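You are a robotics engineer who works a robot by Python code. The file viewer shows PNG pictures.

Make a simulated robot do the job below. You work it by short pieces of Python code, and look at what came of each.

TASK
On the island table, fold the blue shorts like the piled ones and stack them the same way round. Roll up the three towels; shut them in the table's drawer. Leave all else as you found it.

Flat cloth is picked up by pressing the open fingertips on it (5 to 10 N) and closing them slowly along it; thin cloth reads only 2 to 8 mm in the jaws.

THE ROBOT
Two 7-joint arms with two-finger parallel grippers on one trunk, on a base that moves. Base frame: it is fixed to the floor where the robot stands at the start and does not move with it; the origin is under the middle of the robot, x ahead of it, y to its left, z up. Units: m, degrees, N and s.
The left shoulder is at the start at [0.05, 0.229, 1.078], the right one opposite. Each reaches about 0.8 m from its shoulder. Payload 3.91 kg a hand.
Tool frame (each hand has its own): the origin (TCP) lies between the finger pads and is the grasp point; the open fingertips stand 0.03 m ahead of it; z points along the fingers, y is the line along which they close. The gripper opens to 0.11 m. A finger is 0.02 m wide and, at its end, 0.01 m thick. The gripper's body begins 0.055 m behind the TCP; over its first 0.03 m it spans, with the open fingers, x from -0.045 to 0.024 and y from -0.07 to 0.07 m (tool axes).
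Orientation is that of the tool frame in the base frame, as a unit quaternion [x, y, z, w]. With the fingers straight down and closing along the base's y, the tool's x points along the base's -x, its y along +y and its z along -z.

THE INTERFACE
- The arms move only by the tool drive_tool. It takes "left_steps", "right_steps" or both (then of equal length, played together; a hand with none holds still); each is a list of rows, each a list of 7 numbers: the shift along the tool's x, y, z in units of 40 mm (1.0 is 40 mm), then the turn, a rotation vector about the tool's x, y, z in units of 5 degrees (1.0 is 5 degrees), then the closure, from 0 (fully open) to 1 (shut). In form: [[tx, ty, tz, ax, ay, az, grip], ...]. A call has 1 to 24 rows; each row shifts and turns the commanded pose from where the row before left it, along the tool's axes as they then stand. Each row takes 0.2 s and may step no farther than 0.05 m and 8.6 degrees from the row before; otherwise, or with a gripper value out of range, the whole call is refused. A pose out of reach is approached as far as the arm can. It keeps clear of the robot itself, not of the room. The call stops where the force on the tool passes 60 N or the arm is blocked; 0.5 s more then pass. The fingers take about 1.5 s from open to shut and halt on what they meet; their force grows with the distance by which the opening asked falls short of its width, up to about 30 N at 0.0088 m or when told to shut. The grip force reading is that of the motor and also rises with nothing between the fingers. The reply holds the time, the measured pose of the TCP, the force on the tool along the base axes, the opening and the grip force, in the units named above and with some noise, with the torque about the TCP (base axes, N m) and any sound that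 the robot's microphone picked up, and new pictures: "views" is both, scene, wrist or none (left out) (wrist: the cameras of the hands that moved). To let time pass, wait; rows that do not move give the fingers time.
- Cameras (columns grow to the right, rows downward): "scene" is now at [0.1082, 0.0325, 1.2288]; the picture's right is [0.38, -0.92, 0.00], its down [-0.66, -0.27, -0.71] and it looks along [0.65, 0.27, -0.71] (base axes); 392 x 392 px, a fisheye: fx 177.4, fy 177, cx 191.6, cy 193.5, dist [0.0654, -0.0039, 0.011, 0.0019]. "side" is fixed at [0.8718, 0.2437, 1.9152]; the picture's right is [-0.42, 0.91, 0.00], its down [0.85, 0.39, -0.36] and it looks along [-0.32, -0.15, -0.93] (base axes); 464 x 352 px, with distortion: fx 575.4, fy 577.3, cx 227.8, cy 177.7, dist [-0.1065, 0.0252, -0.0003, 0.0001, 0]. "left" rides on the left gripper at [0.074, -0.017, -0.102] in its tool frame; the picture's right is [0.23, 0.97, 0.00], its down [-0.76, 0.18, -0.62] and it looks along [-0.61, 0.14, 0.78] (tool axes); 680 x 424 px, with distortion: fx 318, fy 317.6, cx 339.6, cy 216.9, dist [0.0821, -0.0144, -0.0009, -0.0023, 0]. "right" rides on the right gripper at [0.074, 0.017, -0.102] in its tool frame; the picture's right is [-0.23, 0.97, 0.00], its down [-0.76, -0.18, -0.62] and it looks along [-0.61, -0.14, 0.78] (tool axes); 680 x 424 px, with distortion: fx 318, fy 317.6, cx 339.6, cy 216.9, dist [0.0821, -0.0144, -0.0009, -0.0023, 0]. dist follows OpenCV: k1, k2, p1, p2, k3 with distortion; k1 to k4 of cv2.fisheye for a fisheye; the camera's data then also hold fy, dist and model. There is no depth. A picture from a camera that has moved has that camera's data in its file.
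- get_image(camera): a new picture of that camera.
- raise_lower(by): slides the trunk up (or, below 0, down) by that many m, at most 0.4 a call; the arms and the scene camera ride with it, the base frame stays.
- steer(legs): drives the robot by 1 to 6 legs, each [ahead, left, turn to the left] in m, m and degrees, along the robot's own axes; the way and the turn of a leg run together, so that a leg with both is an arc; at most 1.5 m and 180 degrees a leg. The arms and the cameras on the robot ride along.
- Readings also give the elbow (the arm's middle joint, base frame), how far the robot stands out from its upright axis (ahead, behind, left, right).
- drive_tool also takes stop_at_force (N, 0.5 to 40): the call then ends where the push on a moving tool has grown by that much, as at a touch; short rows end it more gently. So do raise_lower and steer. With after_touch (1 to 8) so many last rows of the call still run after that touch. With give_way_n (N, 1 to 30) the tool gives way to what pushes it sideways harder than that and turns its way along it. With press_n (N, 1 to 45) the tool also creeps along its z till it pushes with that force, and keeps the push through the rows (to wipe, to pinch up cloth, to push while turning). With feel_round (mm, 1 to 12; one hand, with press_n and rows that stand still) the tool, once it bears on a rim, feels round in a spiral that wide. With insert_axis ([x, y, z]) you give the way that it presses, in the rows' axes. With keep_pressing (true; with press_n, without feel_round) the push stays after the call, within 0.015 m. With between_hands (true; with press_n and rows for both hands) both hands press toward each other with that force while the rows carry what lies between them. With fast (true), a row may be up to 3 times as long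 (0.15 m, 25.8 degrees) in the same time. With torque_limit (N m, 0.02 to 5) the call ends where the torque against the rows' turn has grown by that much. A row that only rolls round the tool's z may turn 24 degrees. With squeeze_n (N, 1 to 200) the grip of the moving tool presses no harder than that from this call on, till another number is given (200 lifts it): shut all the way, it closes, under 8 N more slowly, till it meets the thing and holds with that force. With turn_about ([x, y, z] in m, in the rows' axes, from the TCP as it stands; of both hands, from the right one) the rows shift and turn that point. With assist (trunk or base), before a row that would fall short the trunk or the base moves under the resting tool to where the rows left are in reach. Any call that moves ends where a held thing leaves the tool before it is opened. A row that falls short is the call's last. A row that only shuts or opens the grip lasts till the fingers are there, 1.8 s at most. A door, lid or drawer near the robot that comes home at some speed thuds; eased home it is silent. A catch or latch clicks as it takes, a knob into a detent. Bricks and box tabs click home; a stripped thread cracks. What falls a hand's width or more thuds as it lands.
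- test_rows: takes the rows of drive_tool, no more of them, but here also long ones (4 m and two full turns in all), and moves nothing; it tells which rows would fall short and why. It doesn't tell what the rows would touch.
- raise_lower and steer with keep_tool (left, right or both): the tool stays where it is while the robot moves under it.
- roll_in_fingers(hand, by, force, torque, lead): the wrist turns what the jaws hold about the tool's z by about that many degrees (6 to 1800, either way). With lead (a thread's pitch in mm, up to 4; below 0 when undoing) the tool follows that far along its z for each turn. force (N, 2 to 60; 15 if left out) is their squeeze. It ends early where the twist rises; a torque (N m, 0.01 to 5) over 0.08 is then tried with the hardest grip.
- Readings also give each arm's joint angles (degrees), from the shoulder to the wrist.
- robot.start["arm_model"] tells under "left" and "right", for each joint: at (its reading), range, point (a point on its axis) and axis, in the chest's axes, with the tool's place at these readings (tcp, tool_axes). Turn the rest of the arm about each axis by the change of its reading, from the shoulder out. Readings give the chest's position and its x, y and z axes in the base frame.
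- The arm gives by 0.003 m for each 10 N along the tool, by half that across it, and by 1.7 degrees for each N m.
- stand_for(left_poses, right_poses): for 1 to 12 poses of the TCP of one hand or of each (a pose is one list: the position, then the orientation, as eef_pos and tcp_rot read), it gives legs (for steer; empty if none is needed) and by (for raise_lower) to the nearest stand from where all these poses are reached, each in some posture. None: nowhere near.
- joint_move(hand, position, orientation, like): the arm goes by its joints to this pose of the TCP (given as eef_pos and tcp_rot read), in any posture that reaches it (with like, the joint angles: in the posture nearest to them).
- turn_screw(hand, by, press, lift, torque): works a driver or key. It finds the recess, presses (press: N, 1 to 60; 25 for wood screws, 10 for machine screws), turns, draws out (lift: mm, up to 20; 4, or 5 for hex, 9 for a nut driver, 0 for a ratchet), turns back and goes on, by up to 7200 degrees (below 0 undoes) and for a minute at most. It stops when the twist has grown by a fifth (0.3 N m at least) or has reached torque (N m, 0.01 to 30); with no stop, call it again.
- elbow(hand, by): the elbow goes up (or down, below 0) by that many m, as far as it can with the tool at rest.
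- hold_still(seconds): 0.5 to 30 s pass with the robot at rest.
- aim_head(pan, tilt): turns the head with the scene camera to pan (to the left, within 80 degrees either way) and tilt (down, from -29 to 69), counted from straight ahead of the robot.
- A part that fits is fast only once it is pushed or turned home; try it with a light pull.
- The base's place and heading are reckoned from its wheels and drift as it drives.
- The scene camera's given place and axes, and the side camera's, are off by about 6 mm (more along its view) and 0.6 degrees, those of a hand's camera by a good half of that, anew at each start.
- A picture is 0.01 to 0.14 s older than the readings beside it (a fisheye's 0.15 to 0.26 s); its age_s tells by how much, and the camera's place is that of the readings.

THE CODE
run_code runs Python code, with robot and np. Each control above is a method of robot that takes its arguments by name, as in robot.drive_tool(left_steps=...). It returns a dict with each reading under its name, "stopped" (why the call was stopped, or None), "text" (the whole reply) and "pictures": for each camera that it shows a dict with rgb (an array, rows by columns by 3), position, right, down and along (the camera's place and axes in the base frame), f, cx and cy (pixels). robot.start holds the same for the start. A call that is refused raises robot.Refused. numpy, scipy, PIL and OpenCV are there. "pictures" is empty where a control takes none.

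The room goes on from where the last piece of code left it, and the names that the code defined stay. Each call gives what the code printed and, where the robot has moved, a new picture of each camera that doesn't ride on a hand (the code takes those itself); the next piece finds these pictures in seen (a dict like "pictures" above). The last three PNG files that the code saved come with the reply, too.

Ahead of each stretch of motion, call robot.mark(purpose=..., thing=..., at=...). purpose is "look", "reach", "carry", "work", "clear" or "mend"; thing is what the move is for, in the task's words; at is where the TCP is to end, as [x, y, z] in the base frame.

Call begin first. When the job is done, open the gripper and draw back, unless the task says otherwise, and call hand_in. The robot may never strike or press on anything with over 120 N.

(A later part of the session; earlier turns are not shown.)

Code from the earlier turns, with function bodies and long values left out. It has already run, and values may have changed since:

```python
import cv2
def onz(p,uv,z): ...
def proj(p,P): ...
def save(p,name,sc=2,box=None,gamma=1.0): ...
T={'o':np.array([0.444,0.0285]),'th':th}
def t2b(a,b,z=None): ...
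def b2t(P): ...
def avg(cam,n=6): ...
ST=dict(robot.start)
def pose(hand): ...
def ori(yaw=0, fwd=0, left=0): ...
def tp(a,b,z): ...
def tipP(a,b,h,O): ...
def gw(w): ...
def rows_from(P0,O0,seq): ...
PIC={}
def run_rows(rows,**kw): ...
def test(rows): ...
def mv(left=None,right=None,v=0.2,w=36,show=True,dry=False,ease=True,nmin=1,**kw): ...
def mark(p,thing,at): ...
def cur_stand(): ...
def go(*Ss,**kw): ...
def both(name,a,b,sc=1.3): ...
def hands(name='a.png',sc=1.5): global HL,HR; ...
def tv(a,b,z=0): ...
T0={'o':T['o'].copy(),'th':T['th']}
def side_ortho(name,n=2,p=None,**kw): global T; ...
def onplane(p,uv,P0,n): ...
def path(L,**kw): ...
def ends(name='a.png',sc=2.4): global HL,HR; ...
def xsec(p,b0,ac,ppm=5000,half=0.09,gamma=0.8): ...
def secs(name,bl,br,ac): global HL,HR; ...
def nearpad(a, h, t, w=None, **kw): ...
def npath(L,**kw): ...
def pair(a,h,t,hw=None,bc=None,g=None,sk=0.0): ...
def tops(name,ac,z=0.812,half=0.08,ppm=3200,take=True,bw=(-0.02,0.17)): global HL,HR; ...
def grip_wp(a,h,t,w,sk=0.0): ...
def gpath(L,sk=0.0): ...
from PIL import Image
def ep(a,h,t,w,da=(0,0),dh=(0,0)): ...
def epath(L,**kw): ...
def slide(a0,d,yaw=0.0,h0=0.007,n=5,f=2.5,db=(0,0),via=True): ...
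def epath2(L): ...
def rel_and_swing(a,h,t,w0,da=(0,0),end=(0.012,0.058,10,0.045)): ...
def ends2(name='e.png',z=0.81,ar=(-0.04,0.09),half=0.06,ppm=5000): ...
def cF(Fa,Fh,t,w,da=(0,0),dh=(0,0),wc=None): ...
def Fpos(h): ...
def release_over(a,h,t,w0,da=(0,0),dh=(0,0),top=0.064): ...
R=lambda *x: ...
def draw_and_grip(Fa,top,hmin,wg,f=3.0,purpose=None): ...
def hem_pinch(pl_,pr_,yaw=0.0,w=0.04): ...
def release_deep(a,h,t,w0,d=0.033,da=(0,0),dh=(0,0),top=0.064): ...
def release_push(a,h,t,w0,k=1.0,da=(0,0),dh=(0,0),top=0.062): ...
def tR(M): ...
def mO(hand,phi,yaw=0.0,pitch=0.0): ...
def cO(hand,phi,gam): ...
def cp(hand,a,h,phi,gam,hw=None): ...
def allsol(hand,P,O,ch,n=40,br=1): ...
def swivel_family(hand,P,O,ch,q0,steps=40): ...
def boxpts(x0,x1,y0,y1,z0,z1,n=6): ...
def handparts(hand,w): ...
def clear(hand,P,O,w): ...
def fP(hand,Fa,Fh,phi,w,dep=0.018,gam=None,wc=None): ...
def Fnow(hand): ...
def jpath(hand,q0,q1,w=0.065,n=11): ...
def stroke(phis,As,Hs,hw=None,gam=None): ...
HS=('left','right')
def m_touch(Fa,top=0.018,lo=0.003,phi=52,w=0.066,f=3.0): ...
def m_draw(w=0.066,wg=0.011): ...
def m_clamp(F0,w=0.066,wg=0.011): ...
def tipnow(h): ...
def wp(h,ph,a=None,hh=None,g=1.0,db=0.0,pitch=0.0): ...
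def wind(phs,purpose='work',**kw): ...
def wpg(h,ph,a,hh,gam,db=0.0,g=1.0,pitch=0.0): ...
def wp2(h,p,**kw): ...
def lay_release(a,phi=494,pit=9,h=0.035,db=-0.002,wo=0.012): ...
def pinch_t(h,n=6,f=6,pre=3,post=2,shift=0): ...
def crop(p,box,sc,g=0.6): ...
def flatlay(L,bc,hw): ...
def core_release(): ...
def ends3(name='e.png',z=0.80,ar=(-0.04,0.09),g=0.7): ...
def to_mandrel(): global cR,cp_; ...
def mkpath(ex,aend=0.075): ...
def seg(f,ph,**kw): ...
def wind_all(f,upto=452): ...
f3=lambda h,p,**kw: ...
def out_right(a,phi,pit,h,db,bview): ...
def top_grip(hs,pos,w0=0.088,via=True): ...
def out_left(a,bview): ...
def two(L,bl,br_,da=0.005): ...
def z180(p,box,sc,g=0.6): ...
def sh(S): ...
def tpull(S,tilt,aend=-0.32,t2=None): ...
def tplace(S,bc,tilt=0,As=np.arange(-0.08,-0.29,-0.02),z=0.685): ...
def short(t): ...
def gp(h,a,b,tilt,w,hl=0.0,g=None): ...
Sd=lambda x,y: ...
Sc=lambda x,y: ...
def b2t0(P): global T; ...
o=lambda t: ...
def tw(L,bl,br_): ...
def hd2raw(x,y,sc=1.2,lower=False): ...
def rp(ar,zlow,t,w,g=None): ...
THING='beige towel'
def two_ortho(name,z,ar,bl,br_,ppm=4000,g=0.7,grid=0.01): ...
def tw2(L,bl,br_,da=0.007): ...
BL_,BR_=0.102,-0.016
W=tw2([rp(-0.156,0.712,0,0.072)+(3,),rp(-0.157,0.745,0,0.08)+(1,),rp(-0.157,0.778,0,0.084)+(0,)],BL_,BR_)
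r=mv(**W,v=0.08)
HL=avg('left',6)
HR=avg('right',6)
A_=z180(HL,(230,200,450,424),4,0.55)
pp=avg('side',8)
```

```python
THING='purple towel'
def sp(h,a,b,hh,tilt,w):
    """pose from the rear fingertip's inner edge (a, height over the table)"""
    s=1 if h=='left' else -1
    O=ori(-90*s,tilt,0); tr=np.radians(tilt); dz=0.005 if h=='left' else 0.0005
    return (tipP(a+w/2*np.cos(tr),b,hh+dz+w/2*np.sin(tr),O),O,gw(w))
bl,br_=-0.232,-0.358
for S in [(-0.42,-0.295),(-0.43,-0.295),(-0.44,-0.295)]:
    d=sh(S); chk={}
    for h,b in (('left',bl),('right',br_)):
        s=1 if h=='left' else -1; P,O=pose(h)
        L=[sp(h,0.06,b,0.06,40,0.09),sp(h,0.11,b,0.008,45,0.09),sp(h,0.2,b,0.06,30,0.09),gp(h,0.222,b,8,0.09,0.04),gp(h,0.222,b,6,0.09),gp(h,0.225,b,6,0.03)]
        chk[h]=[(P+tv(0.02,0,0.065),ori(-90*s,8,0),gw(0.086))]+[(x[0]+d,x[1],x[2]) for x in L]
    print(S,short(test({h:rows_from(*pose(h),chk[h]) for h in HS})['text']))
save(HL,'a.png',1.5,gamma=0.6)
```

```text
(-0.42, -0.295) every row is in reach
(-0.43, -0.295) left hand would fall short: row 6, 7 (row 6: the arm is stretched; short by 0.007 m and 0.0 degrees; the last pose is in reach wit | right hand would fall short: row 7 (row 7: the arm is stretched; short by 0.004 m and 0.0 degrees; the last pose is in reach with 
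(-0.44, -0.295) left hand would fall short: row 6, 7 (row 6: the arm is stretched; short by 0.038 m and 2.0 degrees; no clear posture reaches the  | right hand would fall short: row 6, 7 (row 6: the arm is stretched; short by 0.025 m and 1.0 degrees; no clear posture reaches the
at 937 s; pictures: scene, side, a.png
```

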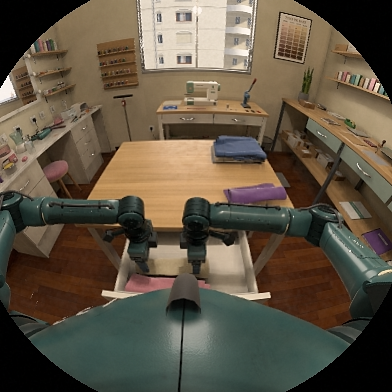

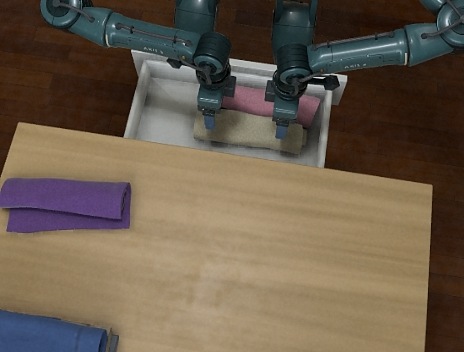

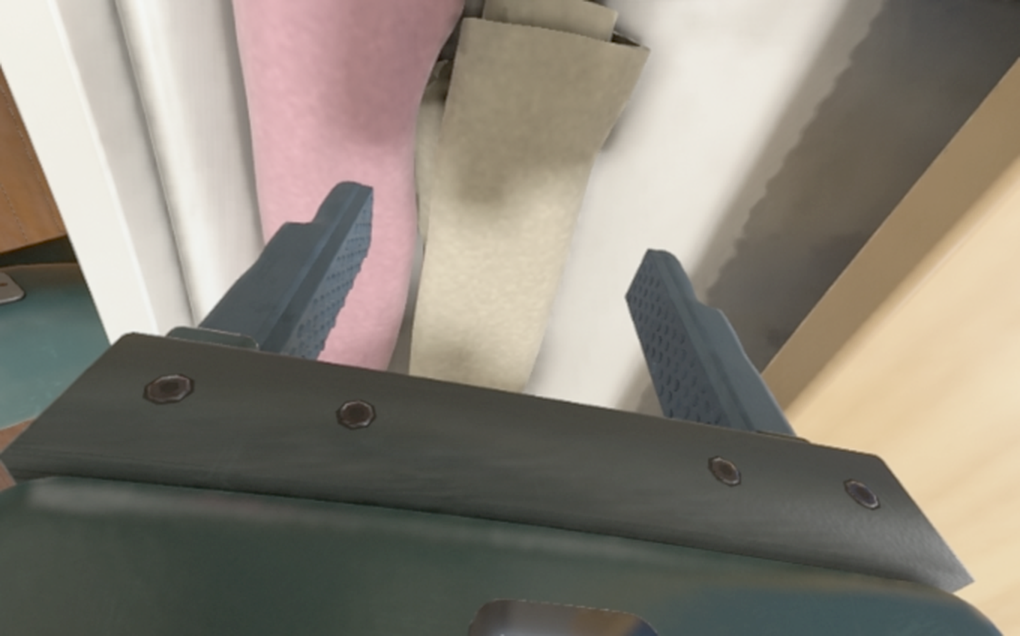

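```python
pp=PIC.get('side') or avg('side',1)
pp=avg('side',4)
# knee of the right leg in two earlier side pictures (base at -0.369,0.186 and -0.521,0.158 in the frame of that time)
for z in (0.25,0.3,0.35,0.4,0.45,0.5):
    k1=b2t0(onz(pp,(251,134),z))[0]; k2=b2t0(onz(pp,(252,90),z))[0]
    t1=b2t0(onz(pp,(256,112),z))[0]; t2=b2t0(onz(pp,(257,62),z))[0]
    print(z,np.round(k1[:2],3),np.round(k2[:2],3),np.round(k1[0]-k2[0],3),'| thigh end',np.round(t1[:2],3),np.round(t1[0]-t2[0],3))
for k in ('h2','h3'):
    print(k,b2t(PIC[k]['position']))
for k,v in PIC.items():
    if isinstance(v,dict) and 'position' in v: print(k,np.round(b2t(v['position']),3))
print(robot.start['stands out'],robot.start['chest position'])
```

```text
0.25 [-0.317  0.04 ] [-0.476  0.019] 0.159 | thigh end [-0.398  0.044] 0.187
0.3 [-0.294  0.042] [-0.448  0.022] 0.154 | thigh end [-0.372  0.046] 0.182
0.35 [-0.27   0.043] [-0.419  0.024] 0.149 | thigh end [-0.346  0.047] 0.176
0.4 [-0.247  0.045] [-0.391  0.026] 0.144 | thigh end [-0.32   0.049] 0.17
0.45 [-0.223  0.047] [-0.362  0.029] 0.139 | thigh end [-0.294  0.05 ] 0.165
0.5 [-0.199  0.048] [-0.334  0.031] 0.135 | thigh end [-0.268  0.052] 0.159
h2 [-0.1329 -0.0797  0.8594]
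h3 [-0.1152 -0.0734  0.7948]
r1 [-0.142 -0.088  0.826]
l1 [-0.134  0.175  0.83 ]
h1 [-0.161 -0.09   0.979]
hs [-0.398  0.153  1.294]
h2 [-0.133 -0.08   0.859]
h3 [-0.115 -0.073  0.795]
[0.46, 0.3, 0.59, 0.4] [-0.0001, 0.0, 1.078]
at 937 s; pictures: none, as the robot has not moved
```

```python
S=(-0.405,-0.30); d=sh(S); W={}
for h,b in (('left',bl),('right',br_)):
    s=1 if h=='left' else -1; P,O=pose(h); x=sp(h,0.065,b,0.055,40,0.09)
    W[h]=[(P+tv(0.025,-0.015,0.07),ori(-90*s,12,0),gw(0.086)),(x[0]+d,x[1],x[2])]
r=mv(**W,dry=True)
if 'every row' in r['text']:
    mark('reach',THING,sp('left',0.112,bl,0.008,45,0.09)[0])
    r=mv(**W,v=0.2,show=False); print(r['stopped'])
    if not r['stopped']:
        r=go((S[0],S[1],0.0))
    hands('a.png',1.2)
    two_ortho('b.png',0.812,(0.06,0.27),(-0.31,-0.14),(-0.45,-0.28))
```

```text
7 rows: every row is in reach
None
legs [[ 0.076 -0.274 -0.5  ]]
l tab [ 0.0796 -0.2432  0.9113] z [ 0.643   0.0036 -0.7659] F [1.0, -0.7, 0.8] w 0.0906 gf 0.0 q [  85   28 -100  114   40  -81    4]
r tab [ 0.08   -0.3672  0.9078] z [ 0.6418  0.0029 -0.7668] F [-1.6, 1.7, -0.7] w 0.0896 gf 0.1 q [ 74  28 -89 114  34 -87  -3]
base [-0.4069 -0.3073] 0.3 chest z 1.138 t 950.8
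  > the trunk leant on something, up to 11 N
at 951 s; pictures: scene, side, a.png, b.png
```

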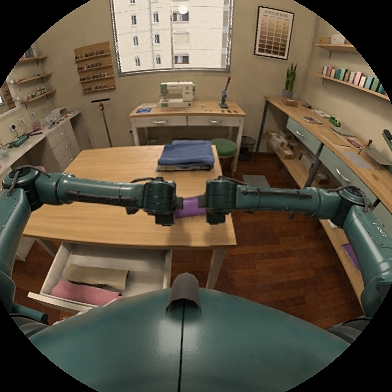

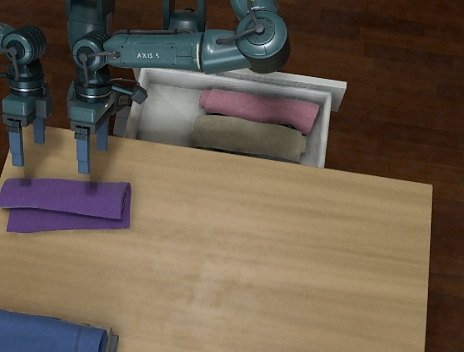

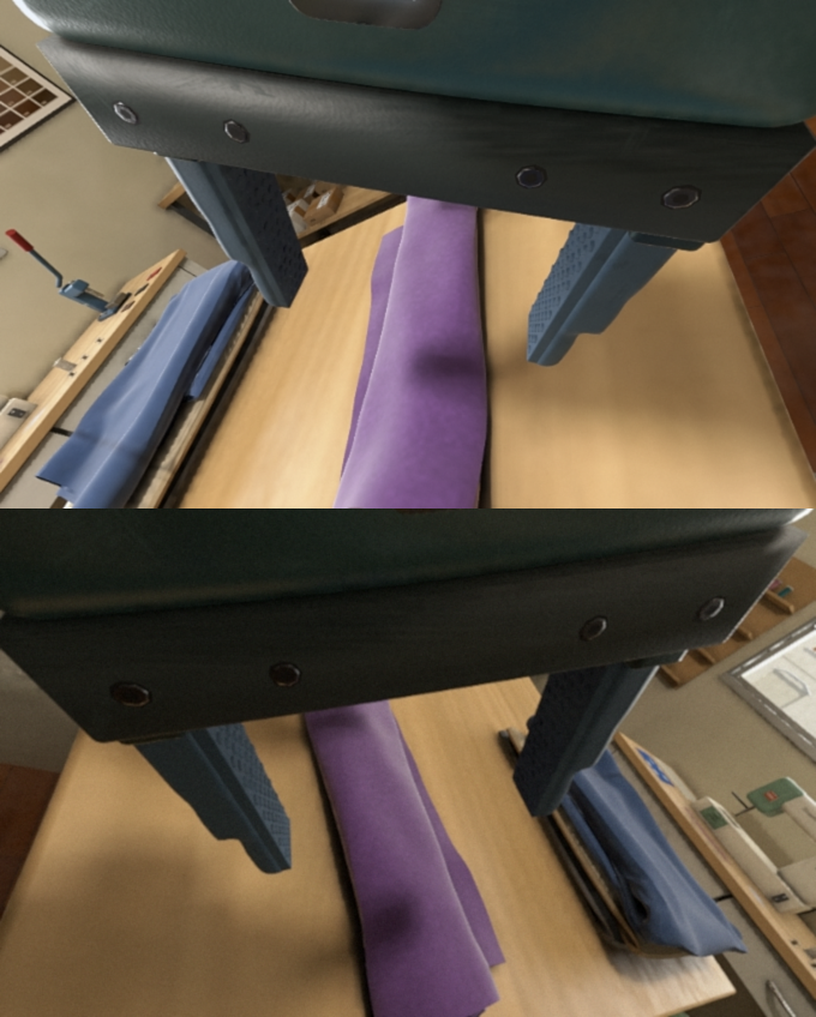

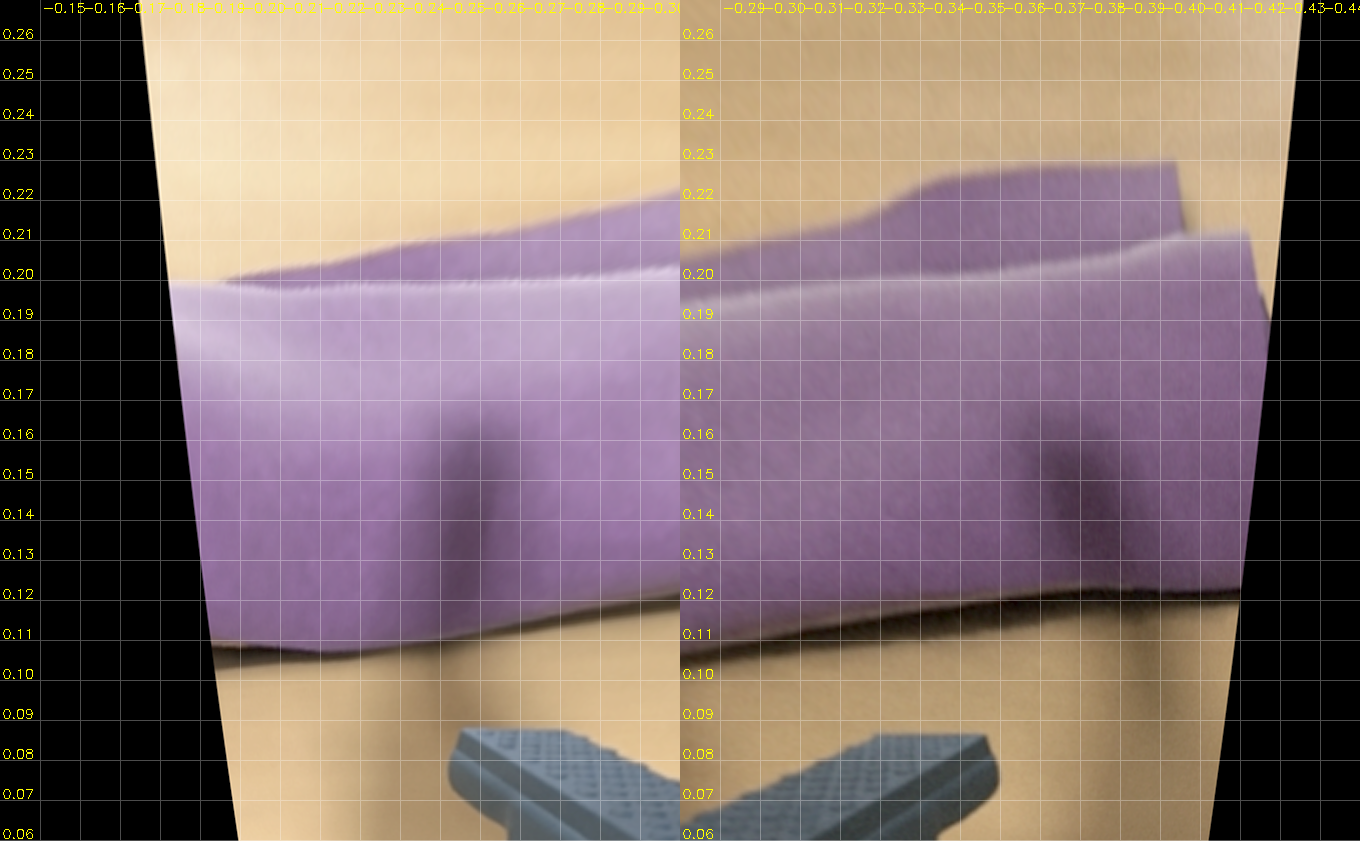

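```python
pp=avg('side',8); side_ortho('s.png',p=pp,z=0.675,ar=(-0.42,-0.02),br=(-0.36,0.28),ppm=2000,grid=0.02,gamma=0.7)
ps=avg('scene',8); save(ps,'c.png',6,(10,230,230,335),gamma=0.6)
print(r['text'][-600:] if r else '')
```

```text
78]
right_tcp_rot: [0.766, -0.544, 0.198, -0.278]
right_contact_force: [-1.6, 1.7, -0.7]
right_moment: [-0.16, -0.21, -0.18]
right_grip_width: 0.0896
right_grip_force: 0.1
right_joint angles: [73.6, 28.2, -88.7, 114.1, 34.3, -87.4, -3.2]
right_elbow: [0.557, -0.6231, 1.0591]
the trunk leant on something, up to 11 N
trunk travel left (down, up): [-0.358, 0.145]
robot x, y, heading: [0.1332, -0.3889, 19.2]
stands out: [0.55, 0.3, 0.42, 0.41]
chest position: [0.1355, -0.3906, 1.138]
chest axes: [[0.9437, 0.3309, 0.0], [-0.3309, 0.9437, -0.0004], [-0.0001, 0.0004, 1.0]]
head pan, tilt: [0.0, 42.0]
at 951 s; pictures: s.png, c.png
```

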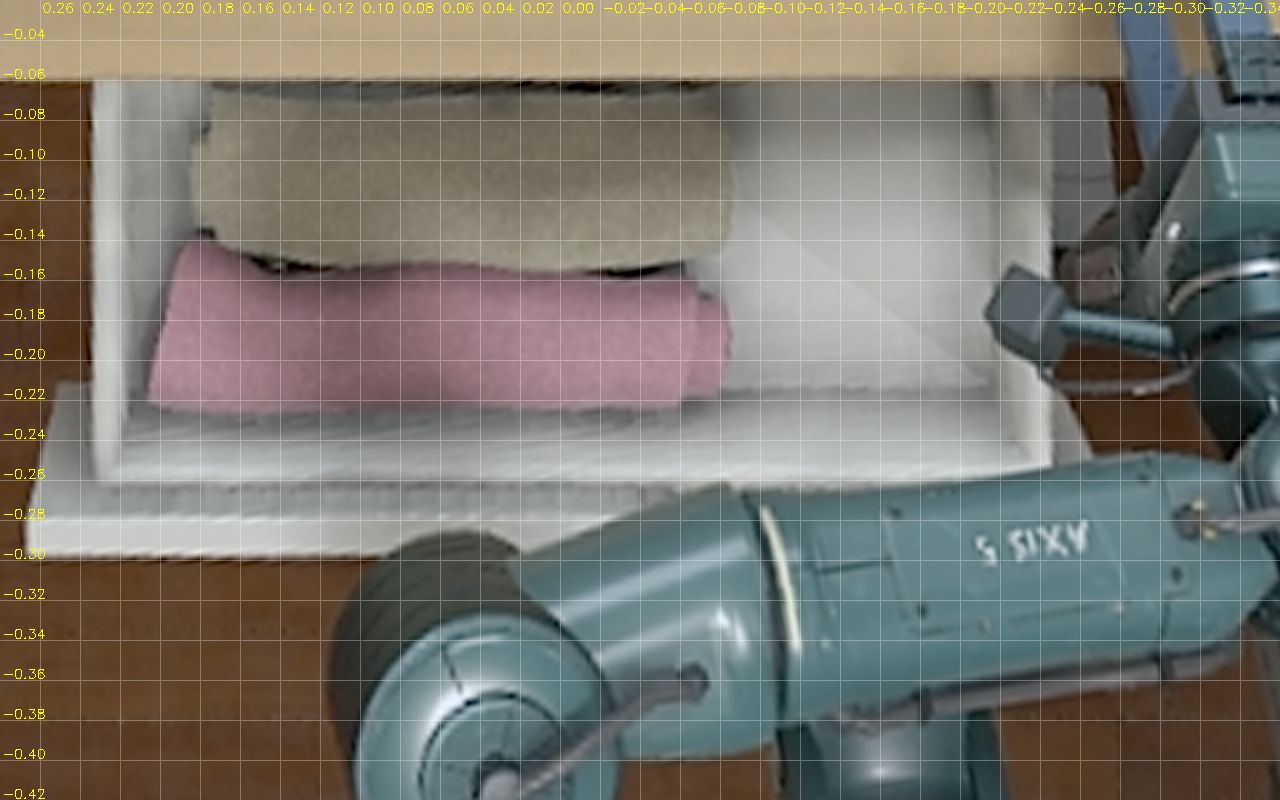

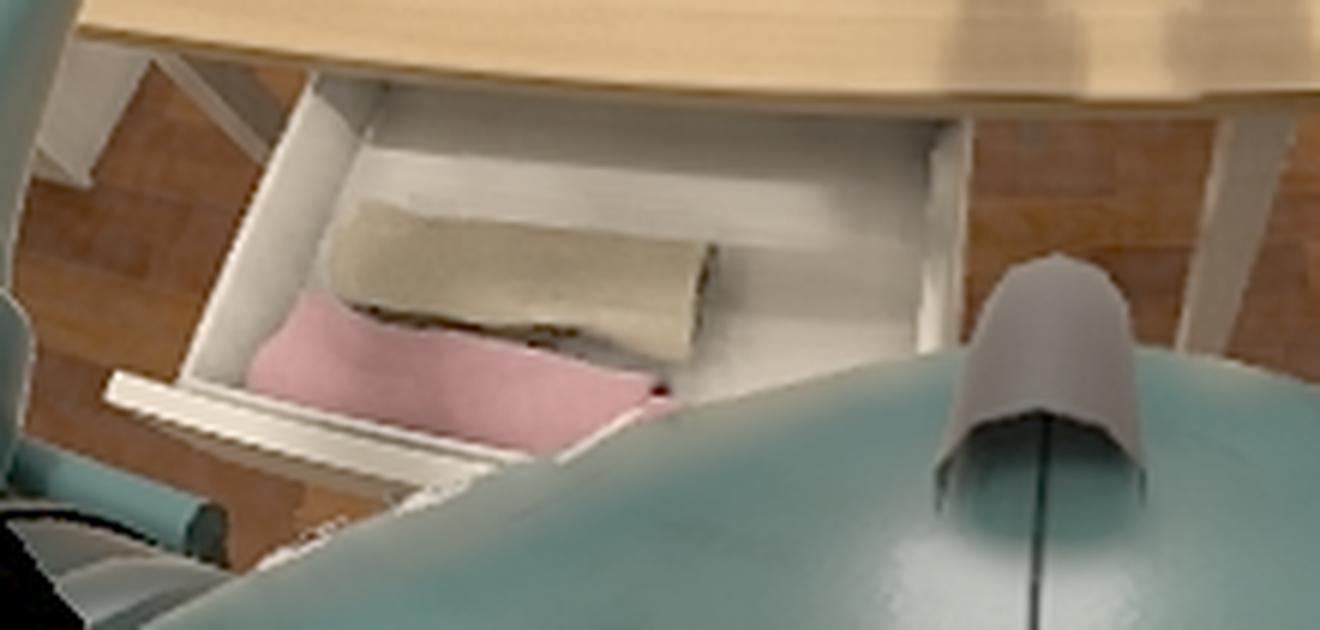

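```python
Sc=lambda x,y: np.array([x/6+10-0.42,y/6+230-0.42])
for nm,uv in [('shadow/floor L',Sc(362,148)),('corner?',Sc(372,125)),('top L',Sc(388,88)),('R',Sc(930,130)),('beige front R',Sc(715,245)),('edge',Sc(900,92))]:
    print(nm,np.round(b2t(onz(ps,uv,0.8 if nm=='edge' else 0.682))[0],3))
save(ps,'c.png',10,(50,235,180,275),gamma=0.5)
mark('mend','drawer',pose('left')[0]+tv(-0.013,0,0))
c=cur_stand(); r=go((c[0]-0.013,c[1],c[2]))
hands('a.png',1.2)
two_ortho('b.png',0.806,(0.06,0.27),(-0.31,-0.14),(-0.45,-0.28))
```

```text
shadow/floor L [0.003 0.207 0.682]
corner? [0.022 0.207 0.682]
top L [0.054 0.207 0.682]
R [ 0.054 -0.201  0.682]
beige front R [-0.036 -0.075  0.682]
edge [ 0.011 -0.203  0.8  ]
legs [[-0.013  0.     0.   ]]
l tab [ 0.0668 -0.2432  0.9112] z [ 0.643   0.0036 -0.7659] F [1.2, -0.6, 1.1] w 0.0906 gf 0.0 q [  85   28 -100  114   40  -81    4]
r tab [ 0.0669 -0.3673  0.9079] z [ 0.6427  0.0014 -0.7661] F [-1.7, 1.8, -0.6] w 0.0896 gf 0.1 q [ 74  28 -89 114  34 -87  -3]
base [-0.4197 -0.3095] 0.4 chest z 1.1381 t 951.9
at 952 s; pictures: scene, side, c.png, a.png, b.png
```

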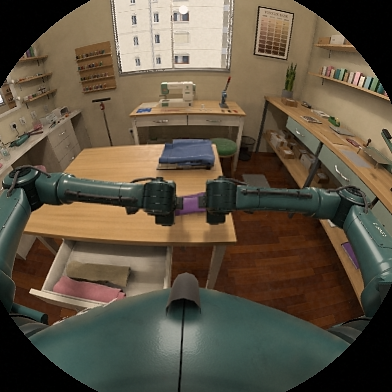

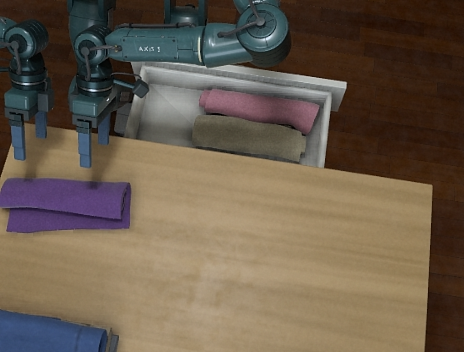

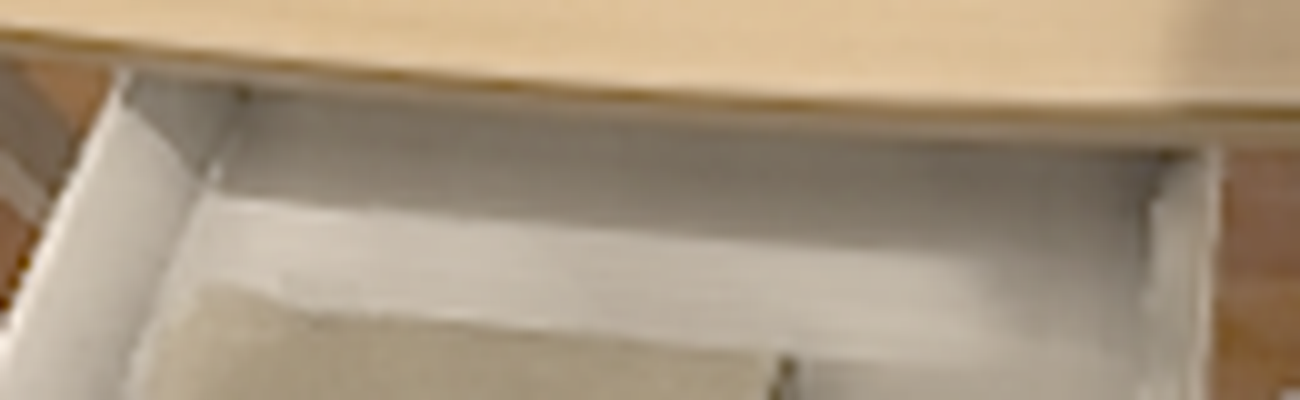

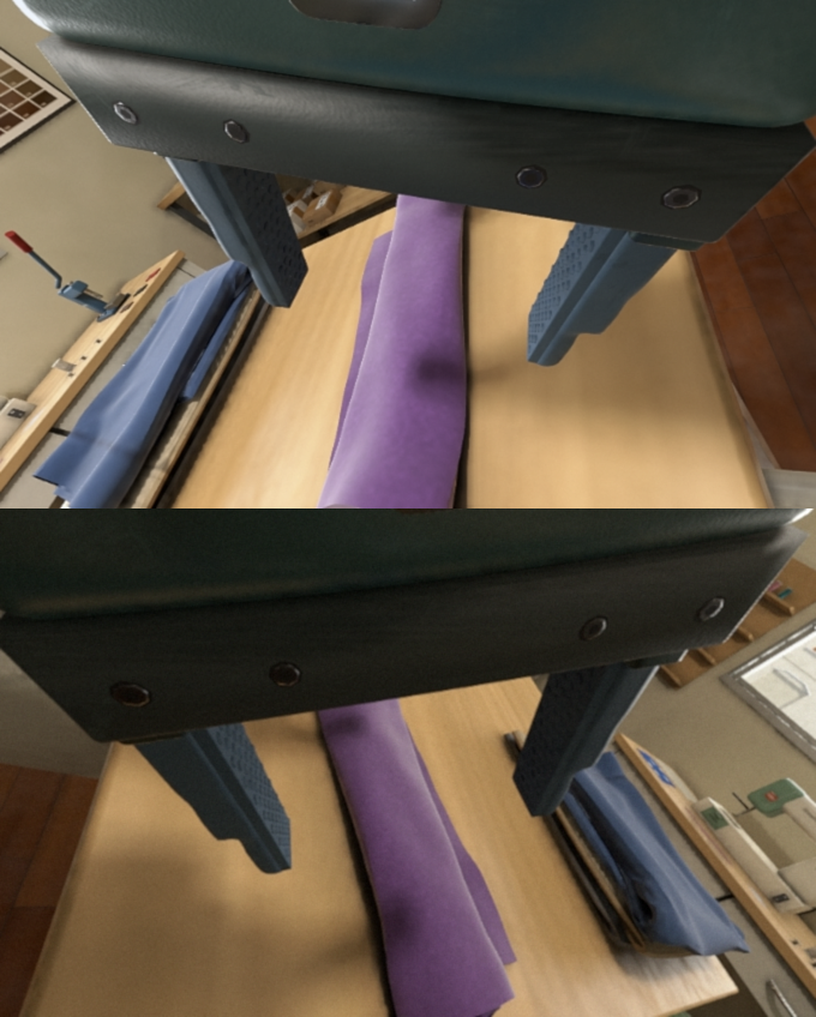

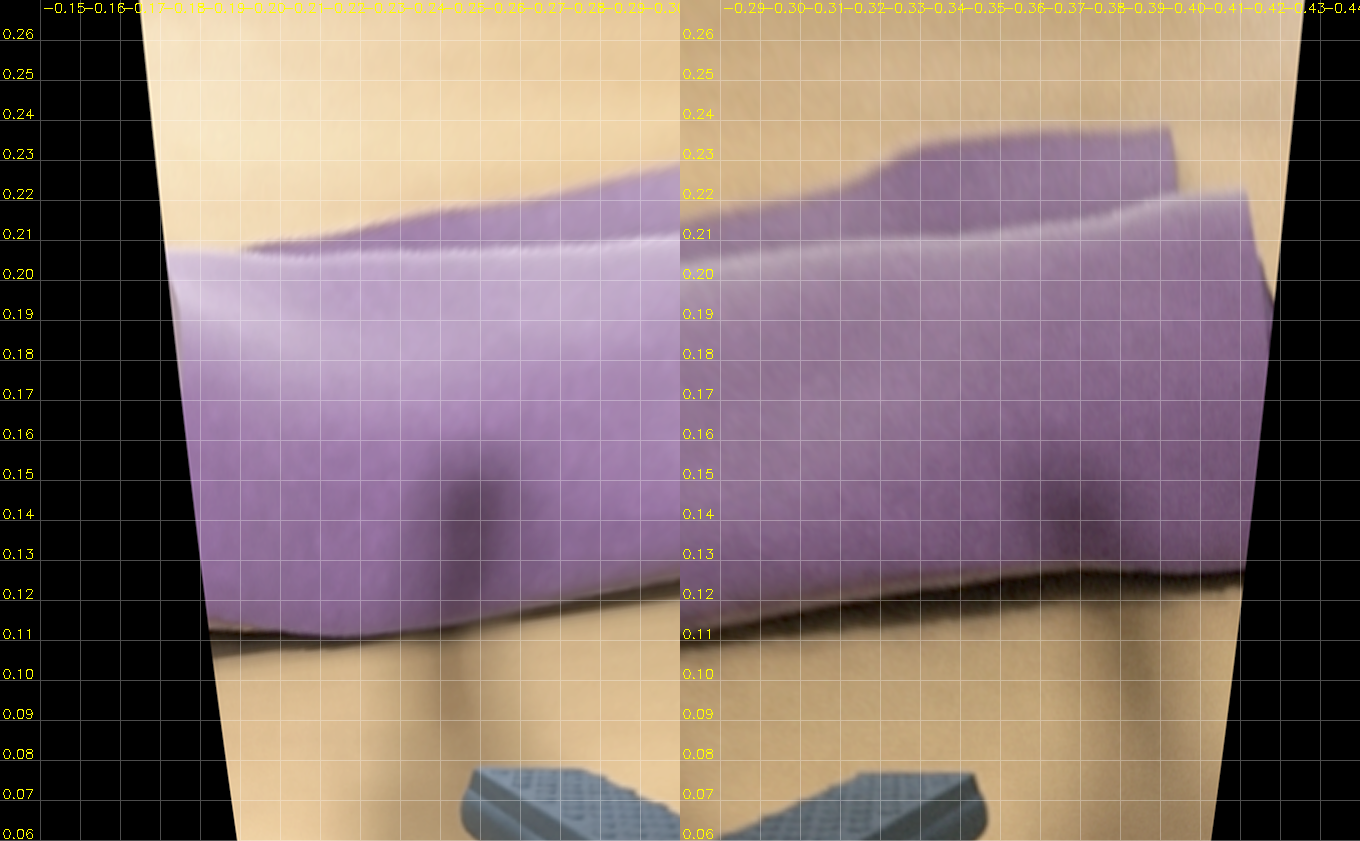

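```python
bl,br_=-0.235,-0.36
def scoop(L):
    # L in the left's numbers; the right end is 1.5 cm further in and 1 cm narrower
    W={'left':[],'right':[]}
    for a,hh,t in L:
        W['left'].append(sp('left',a,bl,hh,t,0.095))
        ar=a+np.interp(a,[0.11,0.18],[0.015,0.006]); W['right'].append(sp('right',ar,br_,hh if hh<0.01 else 0.008+(hh-0.008)*0.9,t,0.095))
    return W
W=scoop([(0.08,0.018,45),(0.097,0.0078,45),(0.119,0.0078,45)])
mark('reach',THING,W['left'][-1][0])
r=mv(**W,v=0.08,show=False); print(r['stopped'],ST['left_contact_force'],ST['right_contact_force'])
PIC['l1']=avg('left',2);PIC['r1']=avg('right',2)
mark('work',THING,scoop([(0.215,0.047,25)])['left'][0][0])
r=mv(**scoop([(0.128,0.019,44),(0.141,0.034,41)]),v=0.05)
both('b.png',PIC['l1'],PIC['r1'],1.0)
hands('a.png',1.2)
pp=avg('side',4); save(pp,'d.png',5,(0,110,160,270),gamma=0.7)
```

```text
None [0.9, -0.7, 1.1] [-2.2, 2.5, -0.6]
l tab [ 0.1563 -0.235   0.8931] z [ 0.6567  0.0018 -0.7542] F [0.9, -0.8, 0.7] w 0.0934 gf 0.0 q [  84   25 -101   95   41  -68   -6]
r tab [ 0.168  -0.3603  0.8863] z [ 0.6578 -0.0016 -0.7532] F [-1.8, 1.9, -0.6] w 0.0957 gf 0.1 q [ 74  22 -88  90  35 -73 -13]
base [-0.4197 -0.3095] 0.4 chest z 1.1385 t 955.4
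  > left joints allow a turn about the tool's z of: [190.0, -240.0]
  > right joints allow a turn about the tool's z of: [240.0, -190.0]
  err left 0.9 mm 0.1 deg
  err right 0.7 mm 0.4 deg
at 955 s; pictures: scene, side, b.png, a.png, d.png
```

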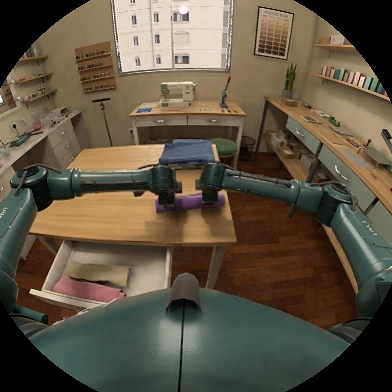

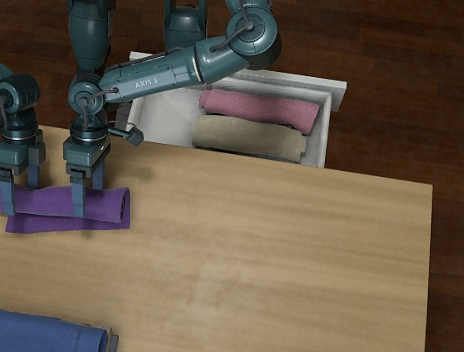

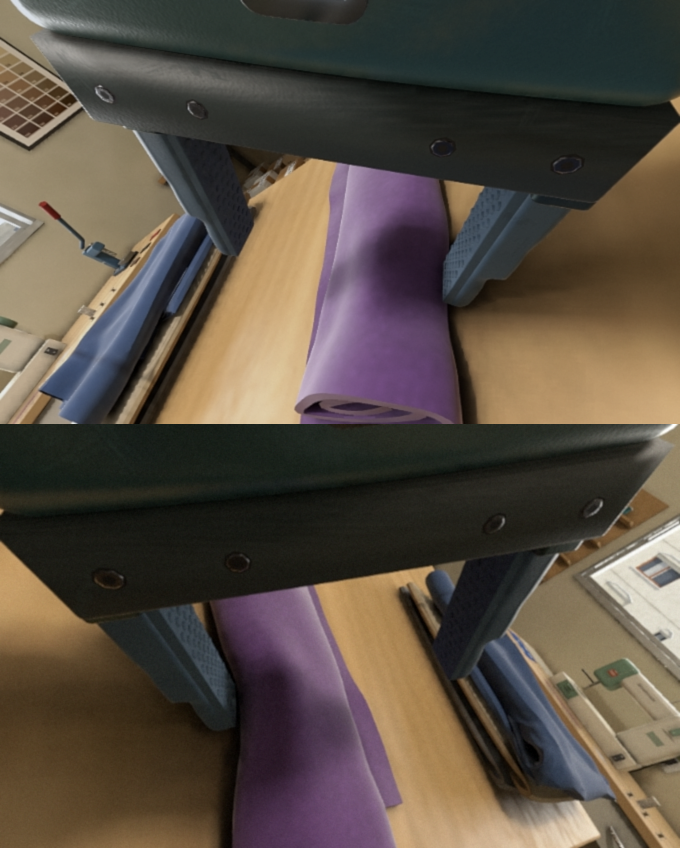

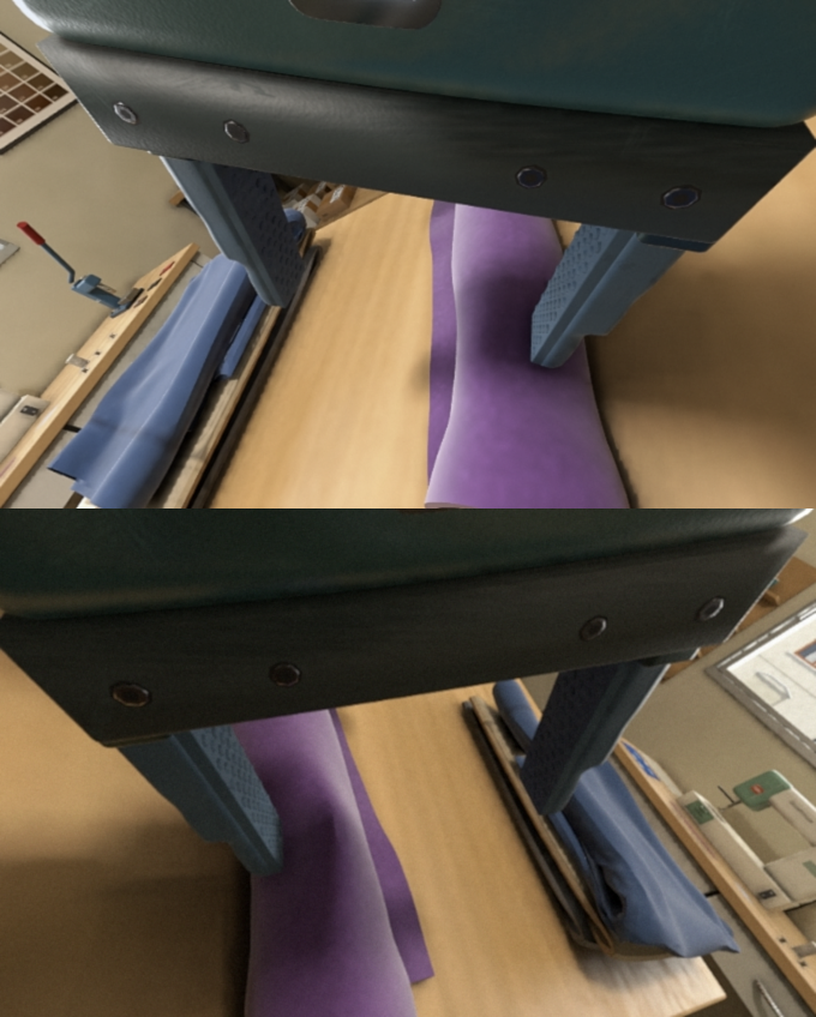

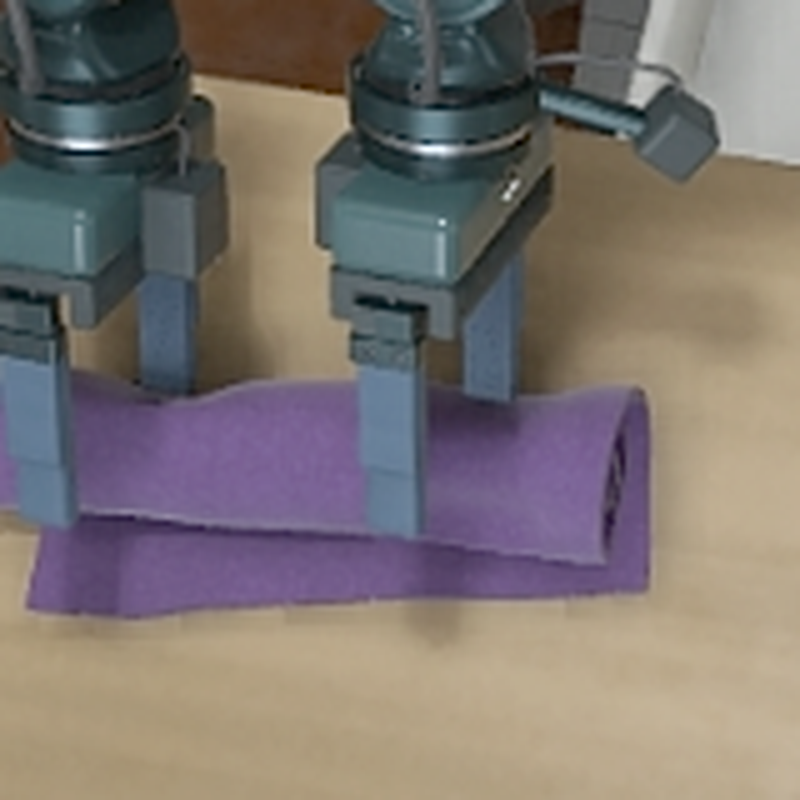

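```python
def purple_mask(p):
    a=p['rgb'].astype(float); R_,G_,B_=a[...,0],a[...,1],a[...,2]
    return (B_>G_*1.12+2)&(R_>G_*1.05+1)
def section(b,cams,maskf,ar=(0.08,0.28),hr=(-0.005,0.09),ppm=4000):
    a=np.arange(ar[0],ar[1],1/ppm); hh=np.arange(hr[1],hr[0],-1/ppm); H_,A_=np.meshgrid(hh,a,indexing='ij'); out=[]
    global T
    for p,fr in cams:
        Tc=T
        if fr: T=T0
        P=t2b(A_,b+0*A_,0.8+H_).reshape(-1,3); T=Tc
        uv=proj(p,P).reshape(*A_.shape,2).astype(np.float32)
        im=cv2.remap(np.ascontiguousarray(p['rgb']),uv[...,0],uv[...,1],cv2.INTER_LINEAR); im=(255*(im/255.)**0.7).astype(np.uint8)
        for g in np.arange(np.ceil(ar[0]*100)/100,ar[1],0.01):
            x=int((g-ar[0])*ppm); im[:,x]=im[:,x]*0.7+70
            if round(g*100)%2==0: cv2.putText(im,f'{g:.2f}',(x+2,12),0,0.4,(255,255,0),1)
        for g in np.arange(0,hr[1],0.01):
            y=int((hr[1]-g)*ppm); im[y]=im[y]*0.7+70; cv2.putText(im,f'{g:.2f}',(2,y-2),0,0.4,(255,255,0),1)
        out.append(im)
    return out
pp=avg('side',6); ps=avg('scene',6); HL=avg('left',4); HR=avg('right',4)
o1=section(-0.295,[(pp,1),(HL,0),(HR,0),(ps,0)],None,ppm=3400)
Image.fromarray(np.vstack([np.hstack(o1[:2]),np.hstack(o1[2:])])).save('b.png')
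o2=section(-0.172,[(pp,1),(ps,0)],None,ppm=3400)
Image.fromarray(np.hstack(o2)).save('c.png')
```

```text
at 955 s; pictures: b.png, c.png
```

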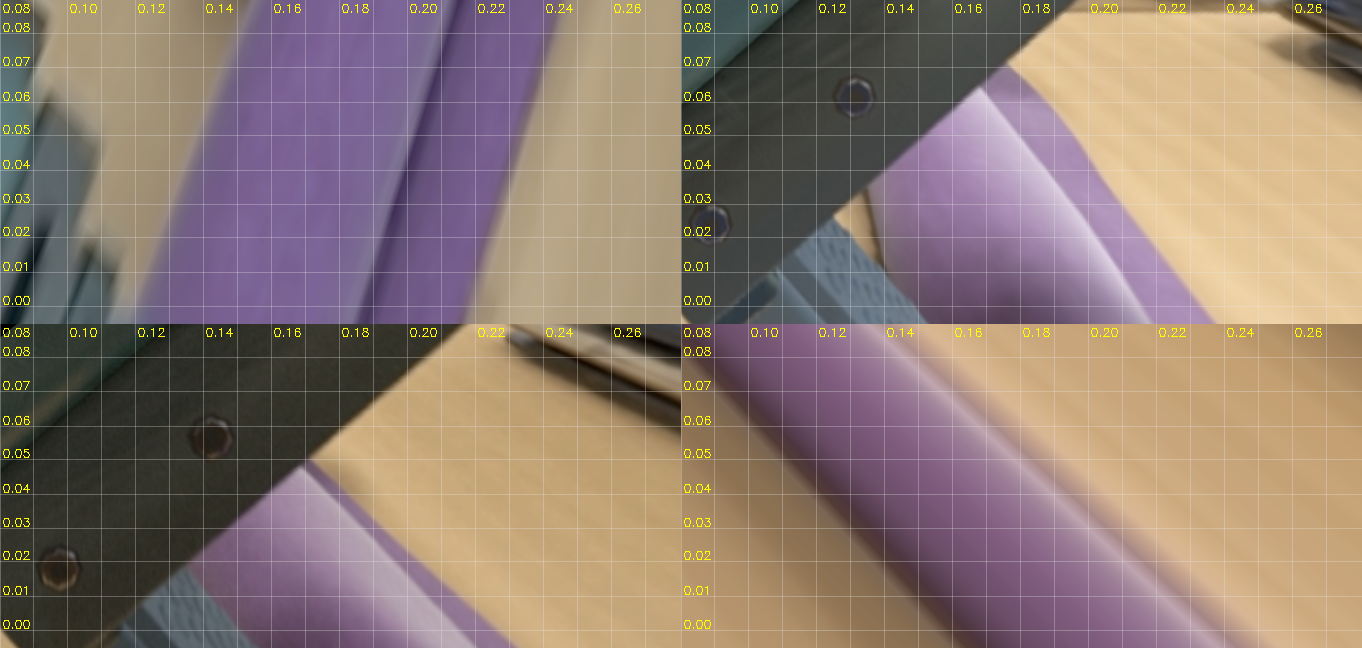

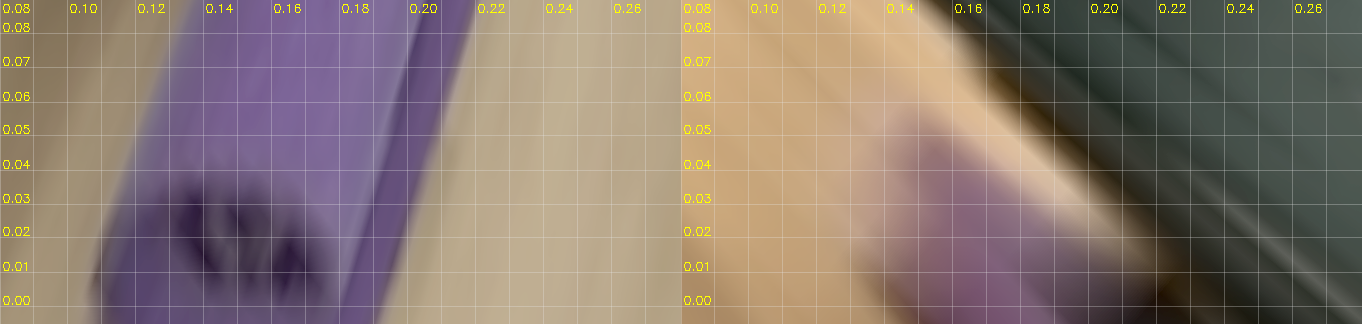

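```python
r=mv(**scoop([(0.16,0.041,36),(0.186,0.044,30)]),v=0.05)
hands('a.png',1.2)
pp=avg('side',6); ps=avg('scene',6); save(pp,'d.png',5,(0,120,160,280),gamma=0.7)
o1=section(-0.295,[(pp,1),(HL,0),(HR,0),(ps,0)],None,ppm=3400)
Image.fromarray(np.vstack([np.hstack(o1[:2]),np.hstack(o1[2:])])).save('b.png')
```

```text
l tab [ 0.2125 -0.2337  0.8988] z [ 0.4998 -0.0012 -0.8661] F [0.9, -0.7, 0.7] w 0.0934 gf 0.1 q [ 85  18 -96  72  61 -65 -27]
r tab [ 0.218  -0.3594  0.8909] z [ 0.5051  0.0011 -0.863 ] F [-1.3, 1.6, -1.0] w 0.0957 gf 0.0 q [ 77  14 -85  68  52 -70 -31]
base [-0.4197 -0.3095] 0.4 chest z 1.1385 t 957.8
  > left joints allow a turn about the tool's z of: [150.0, -250.0]
  > right joints allow a turn about the tool's z of: [250.0, -150.0]
  err left 1.3 mm 0.1 deg
  err right 0.7 mm 0.4 deg
at 958 s; pictures: scene, side, a.png, d.png, b.png
```

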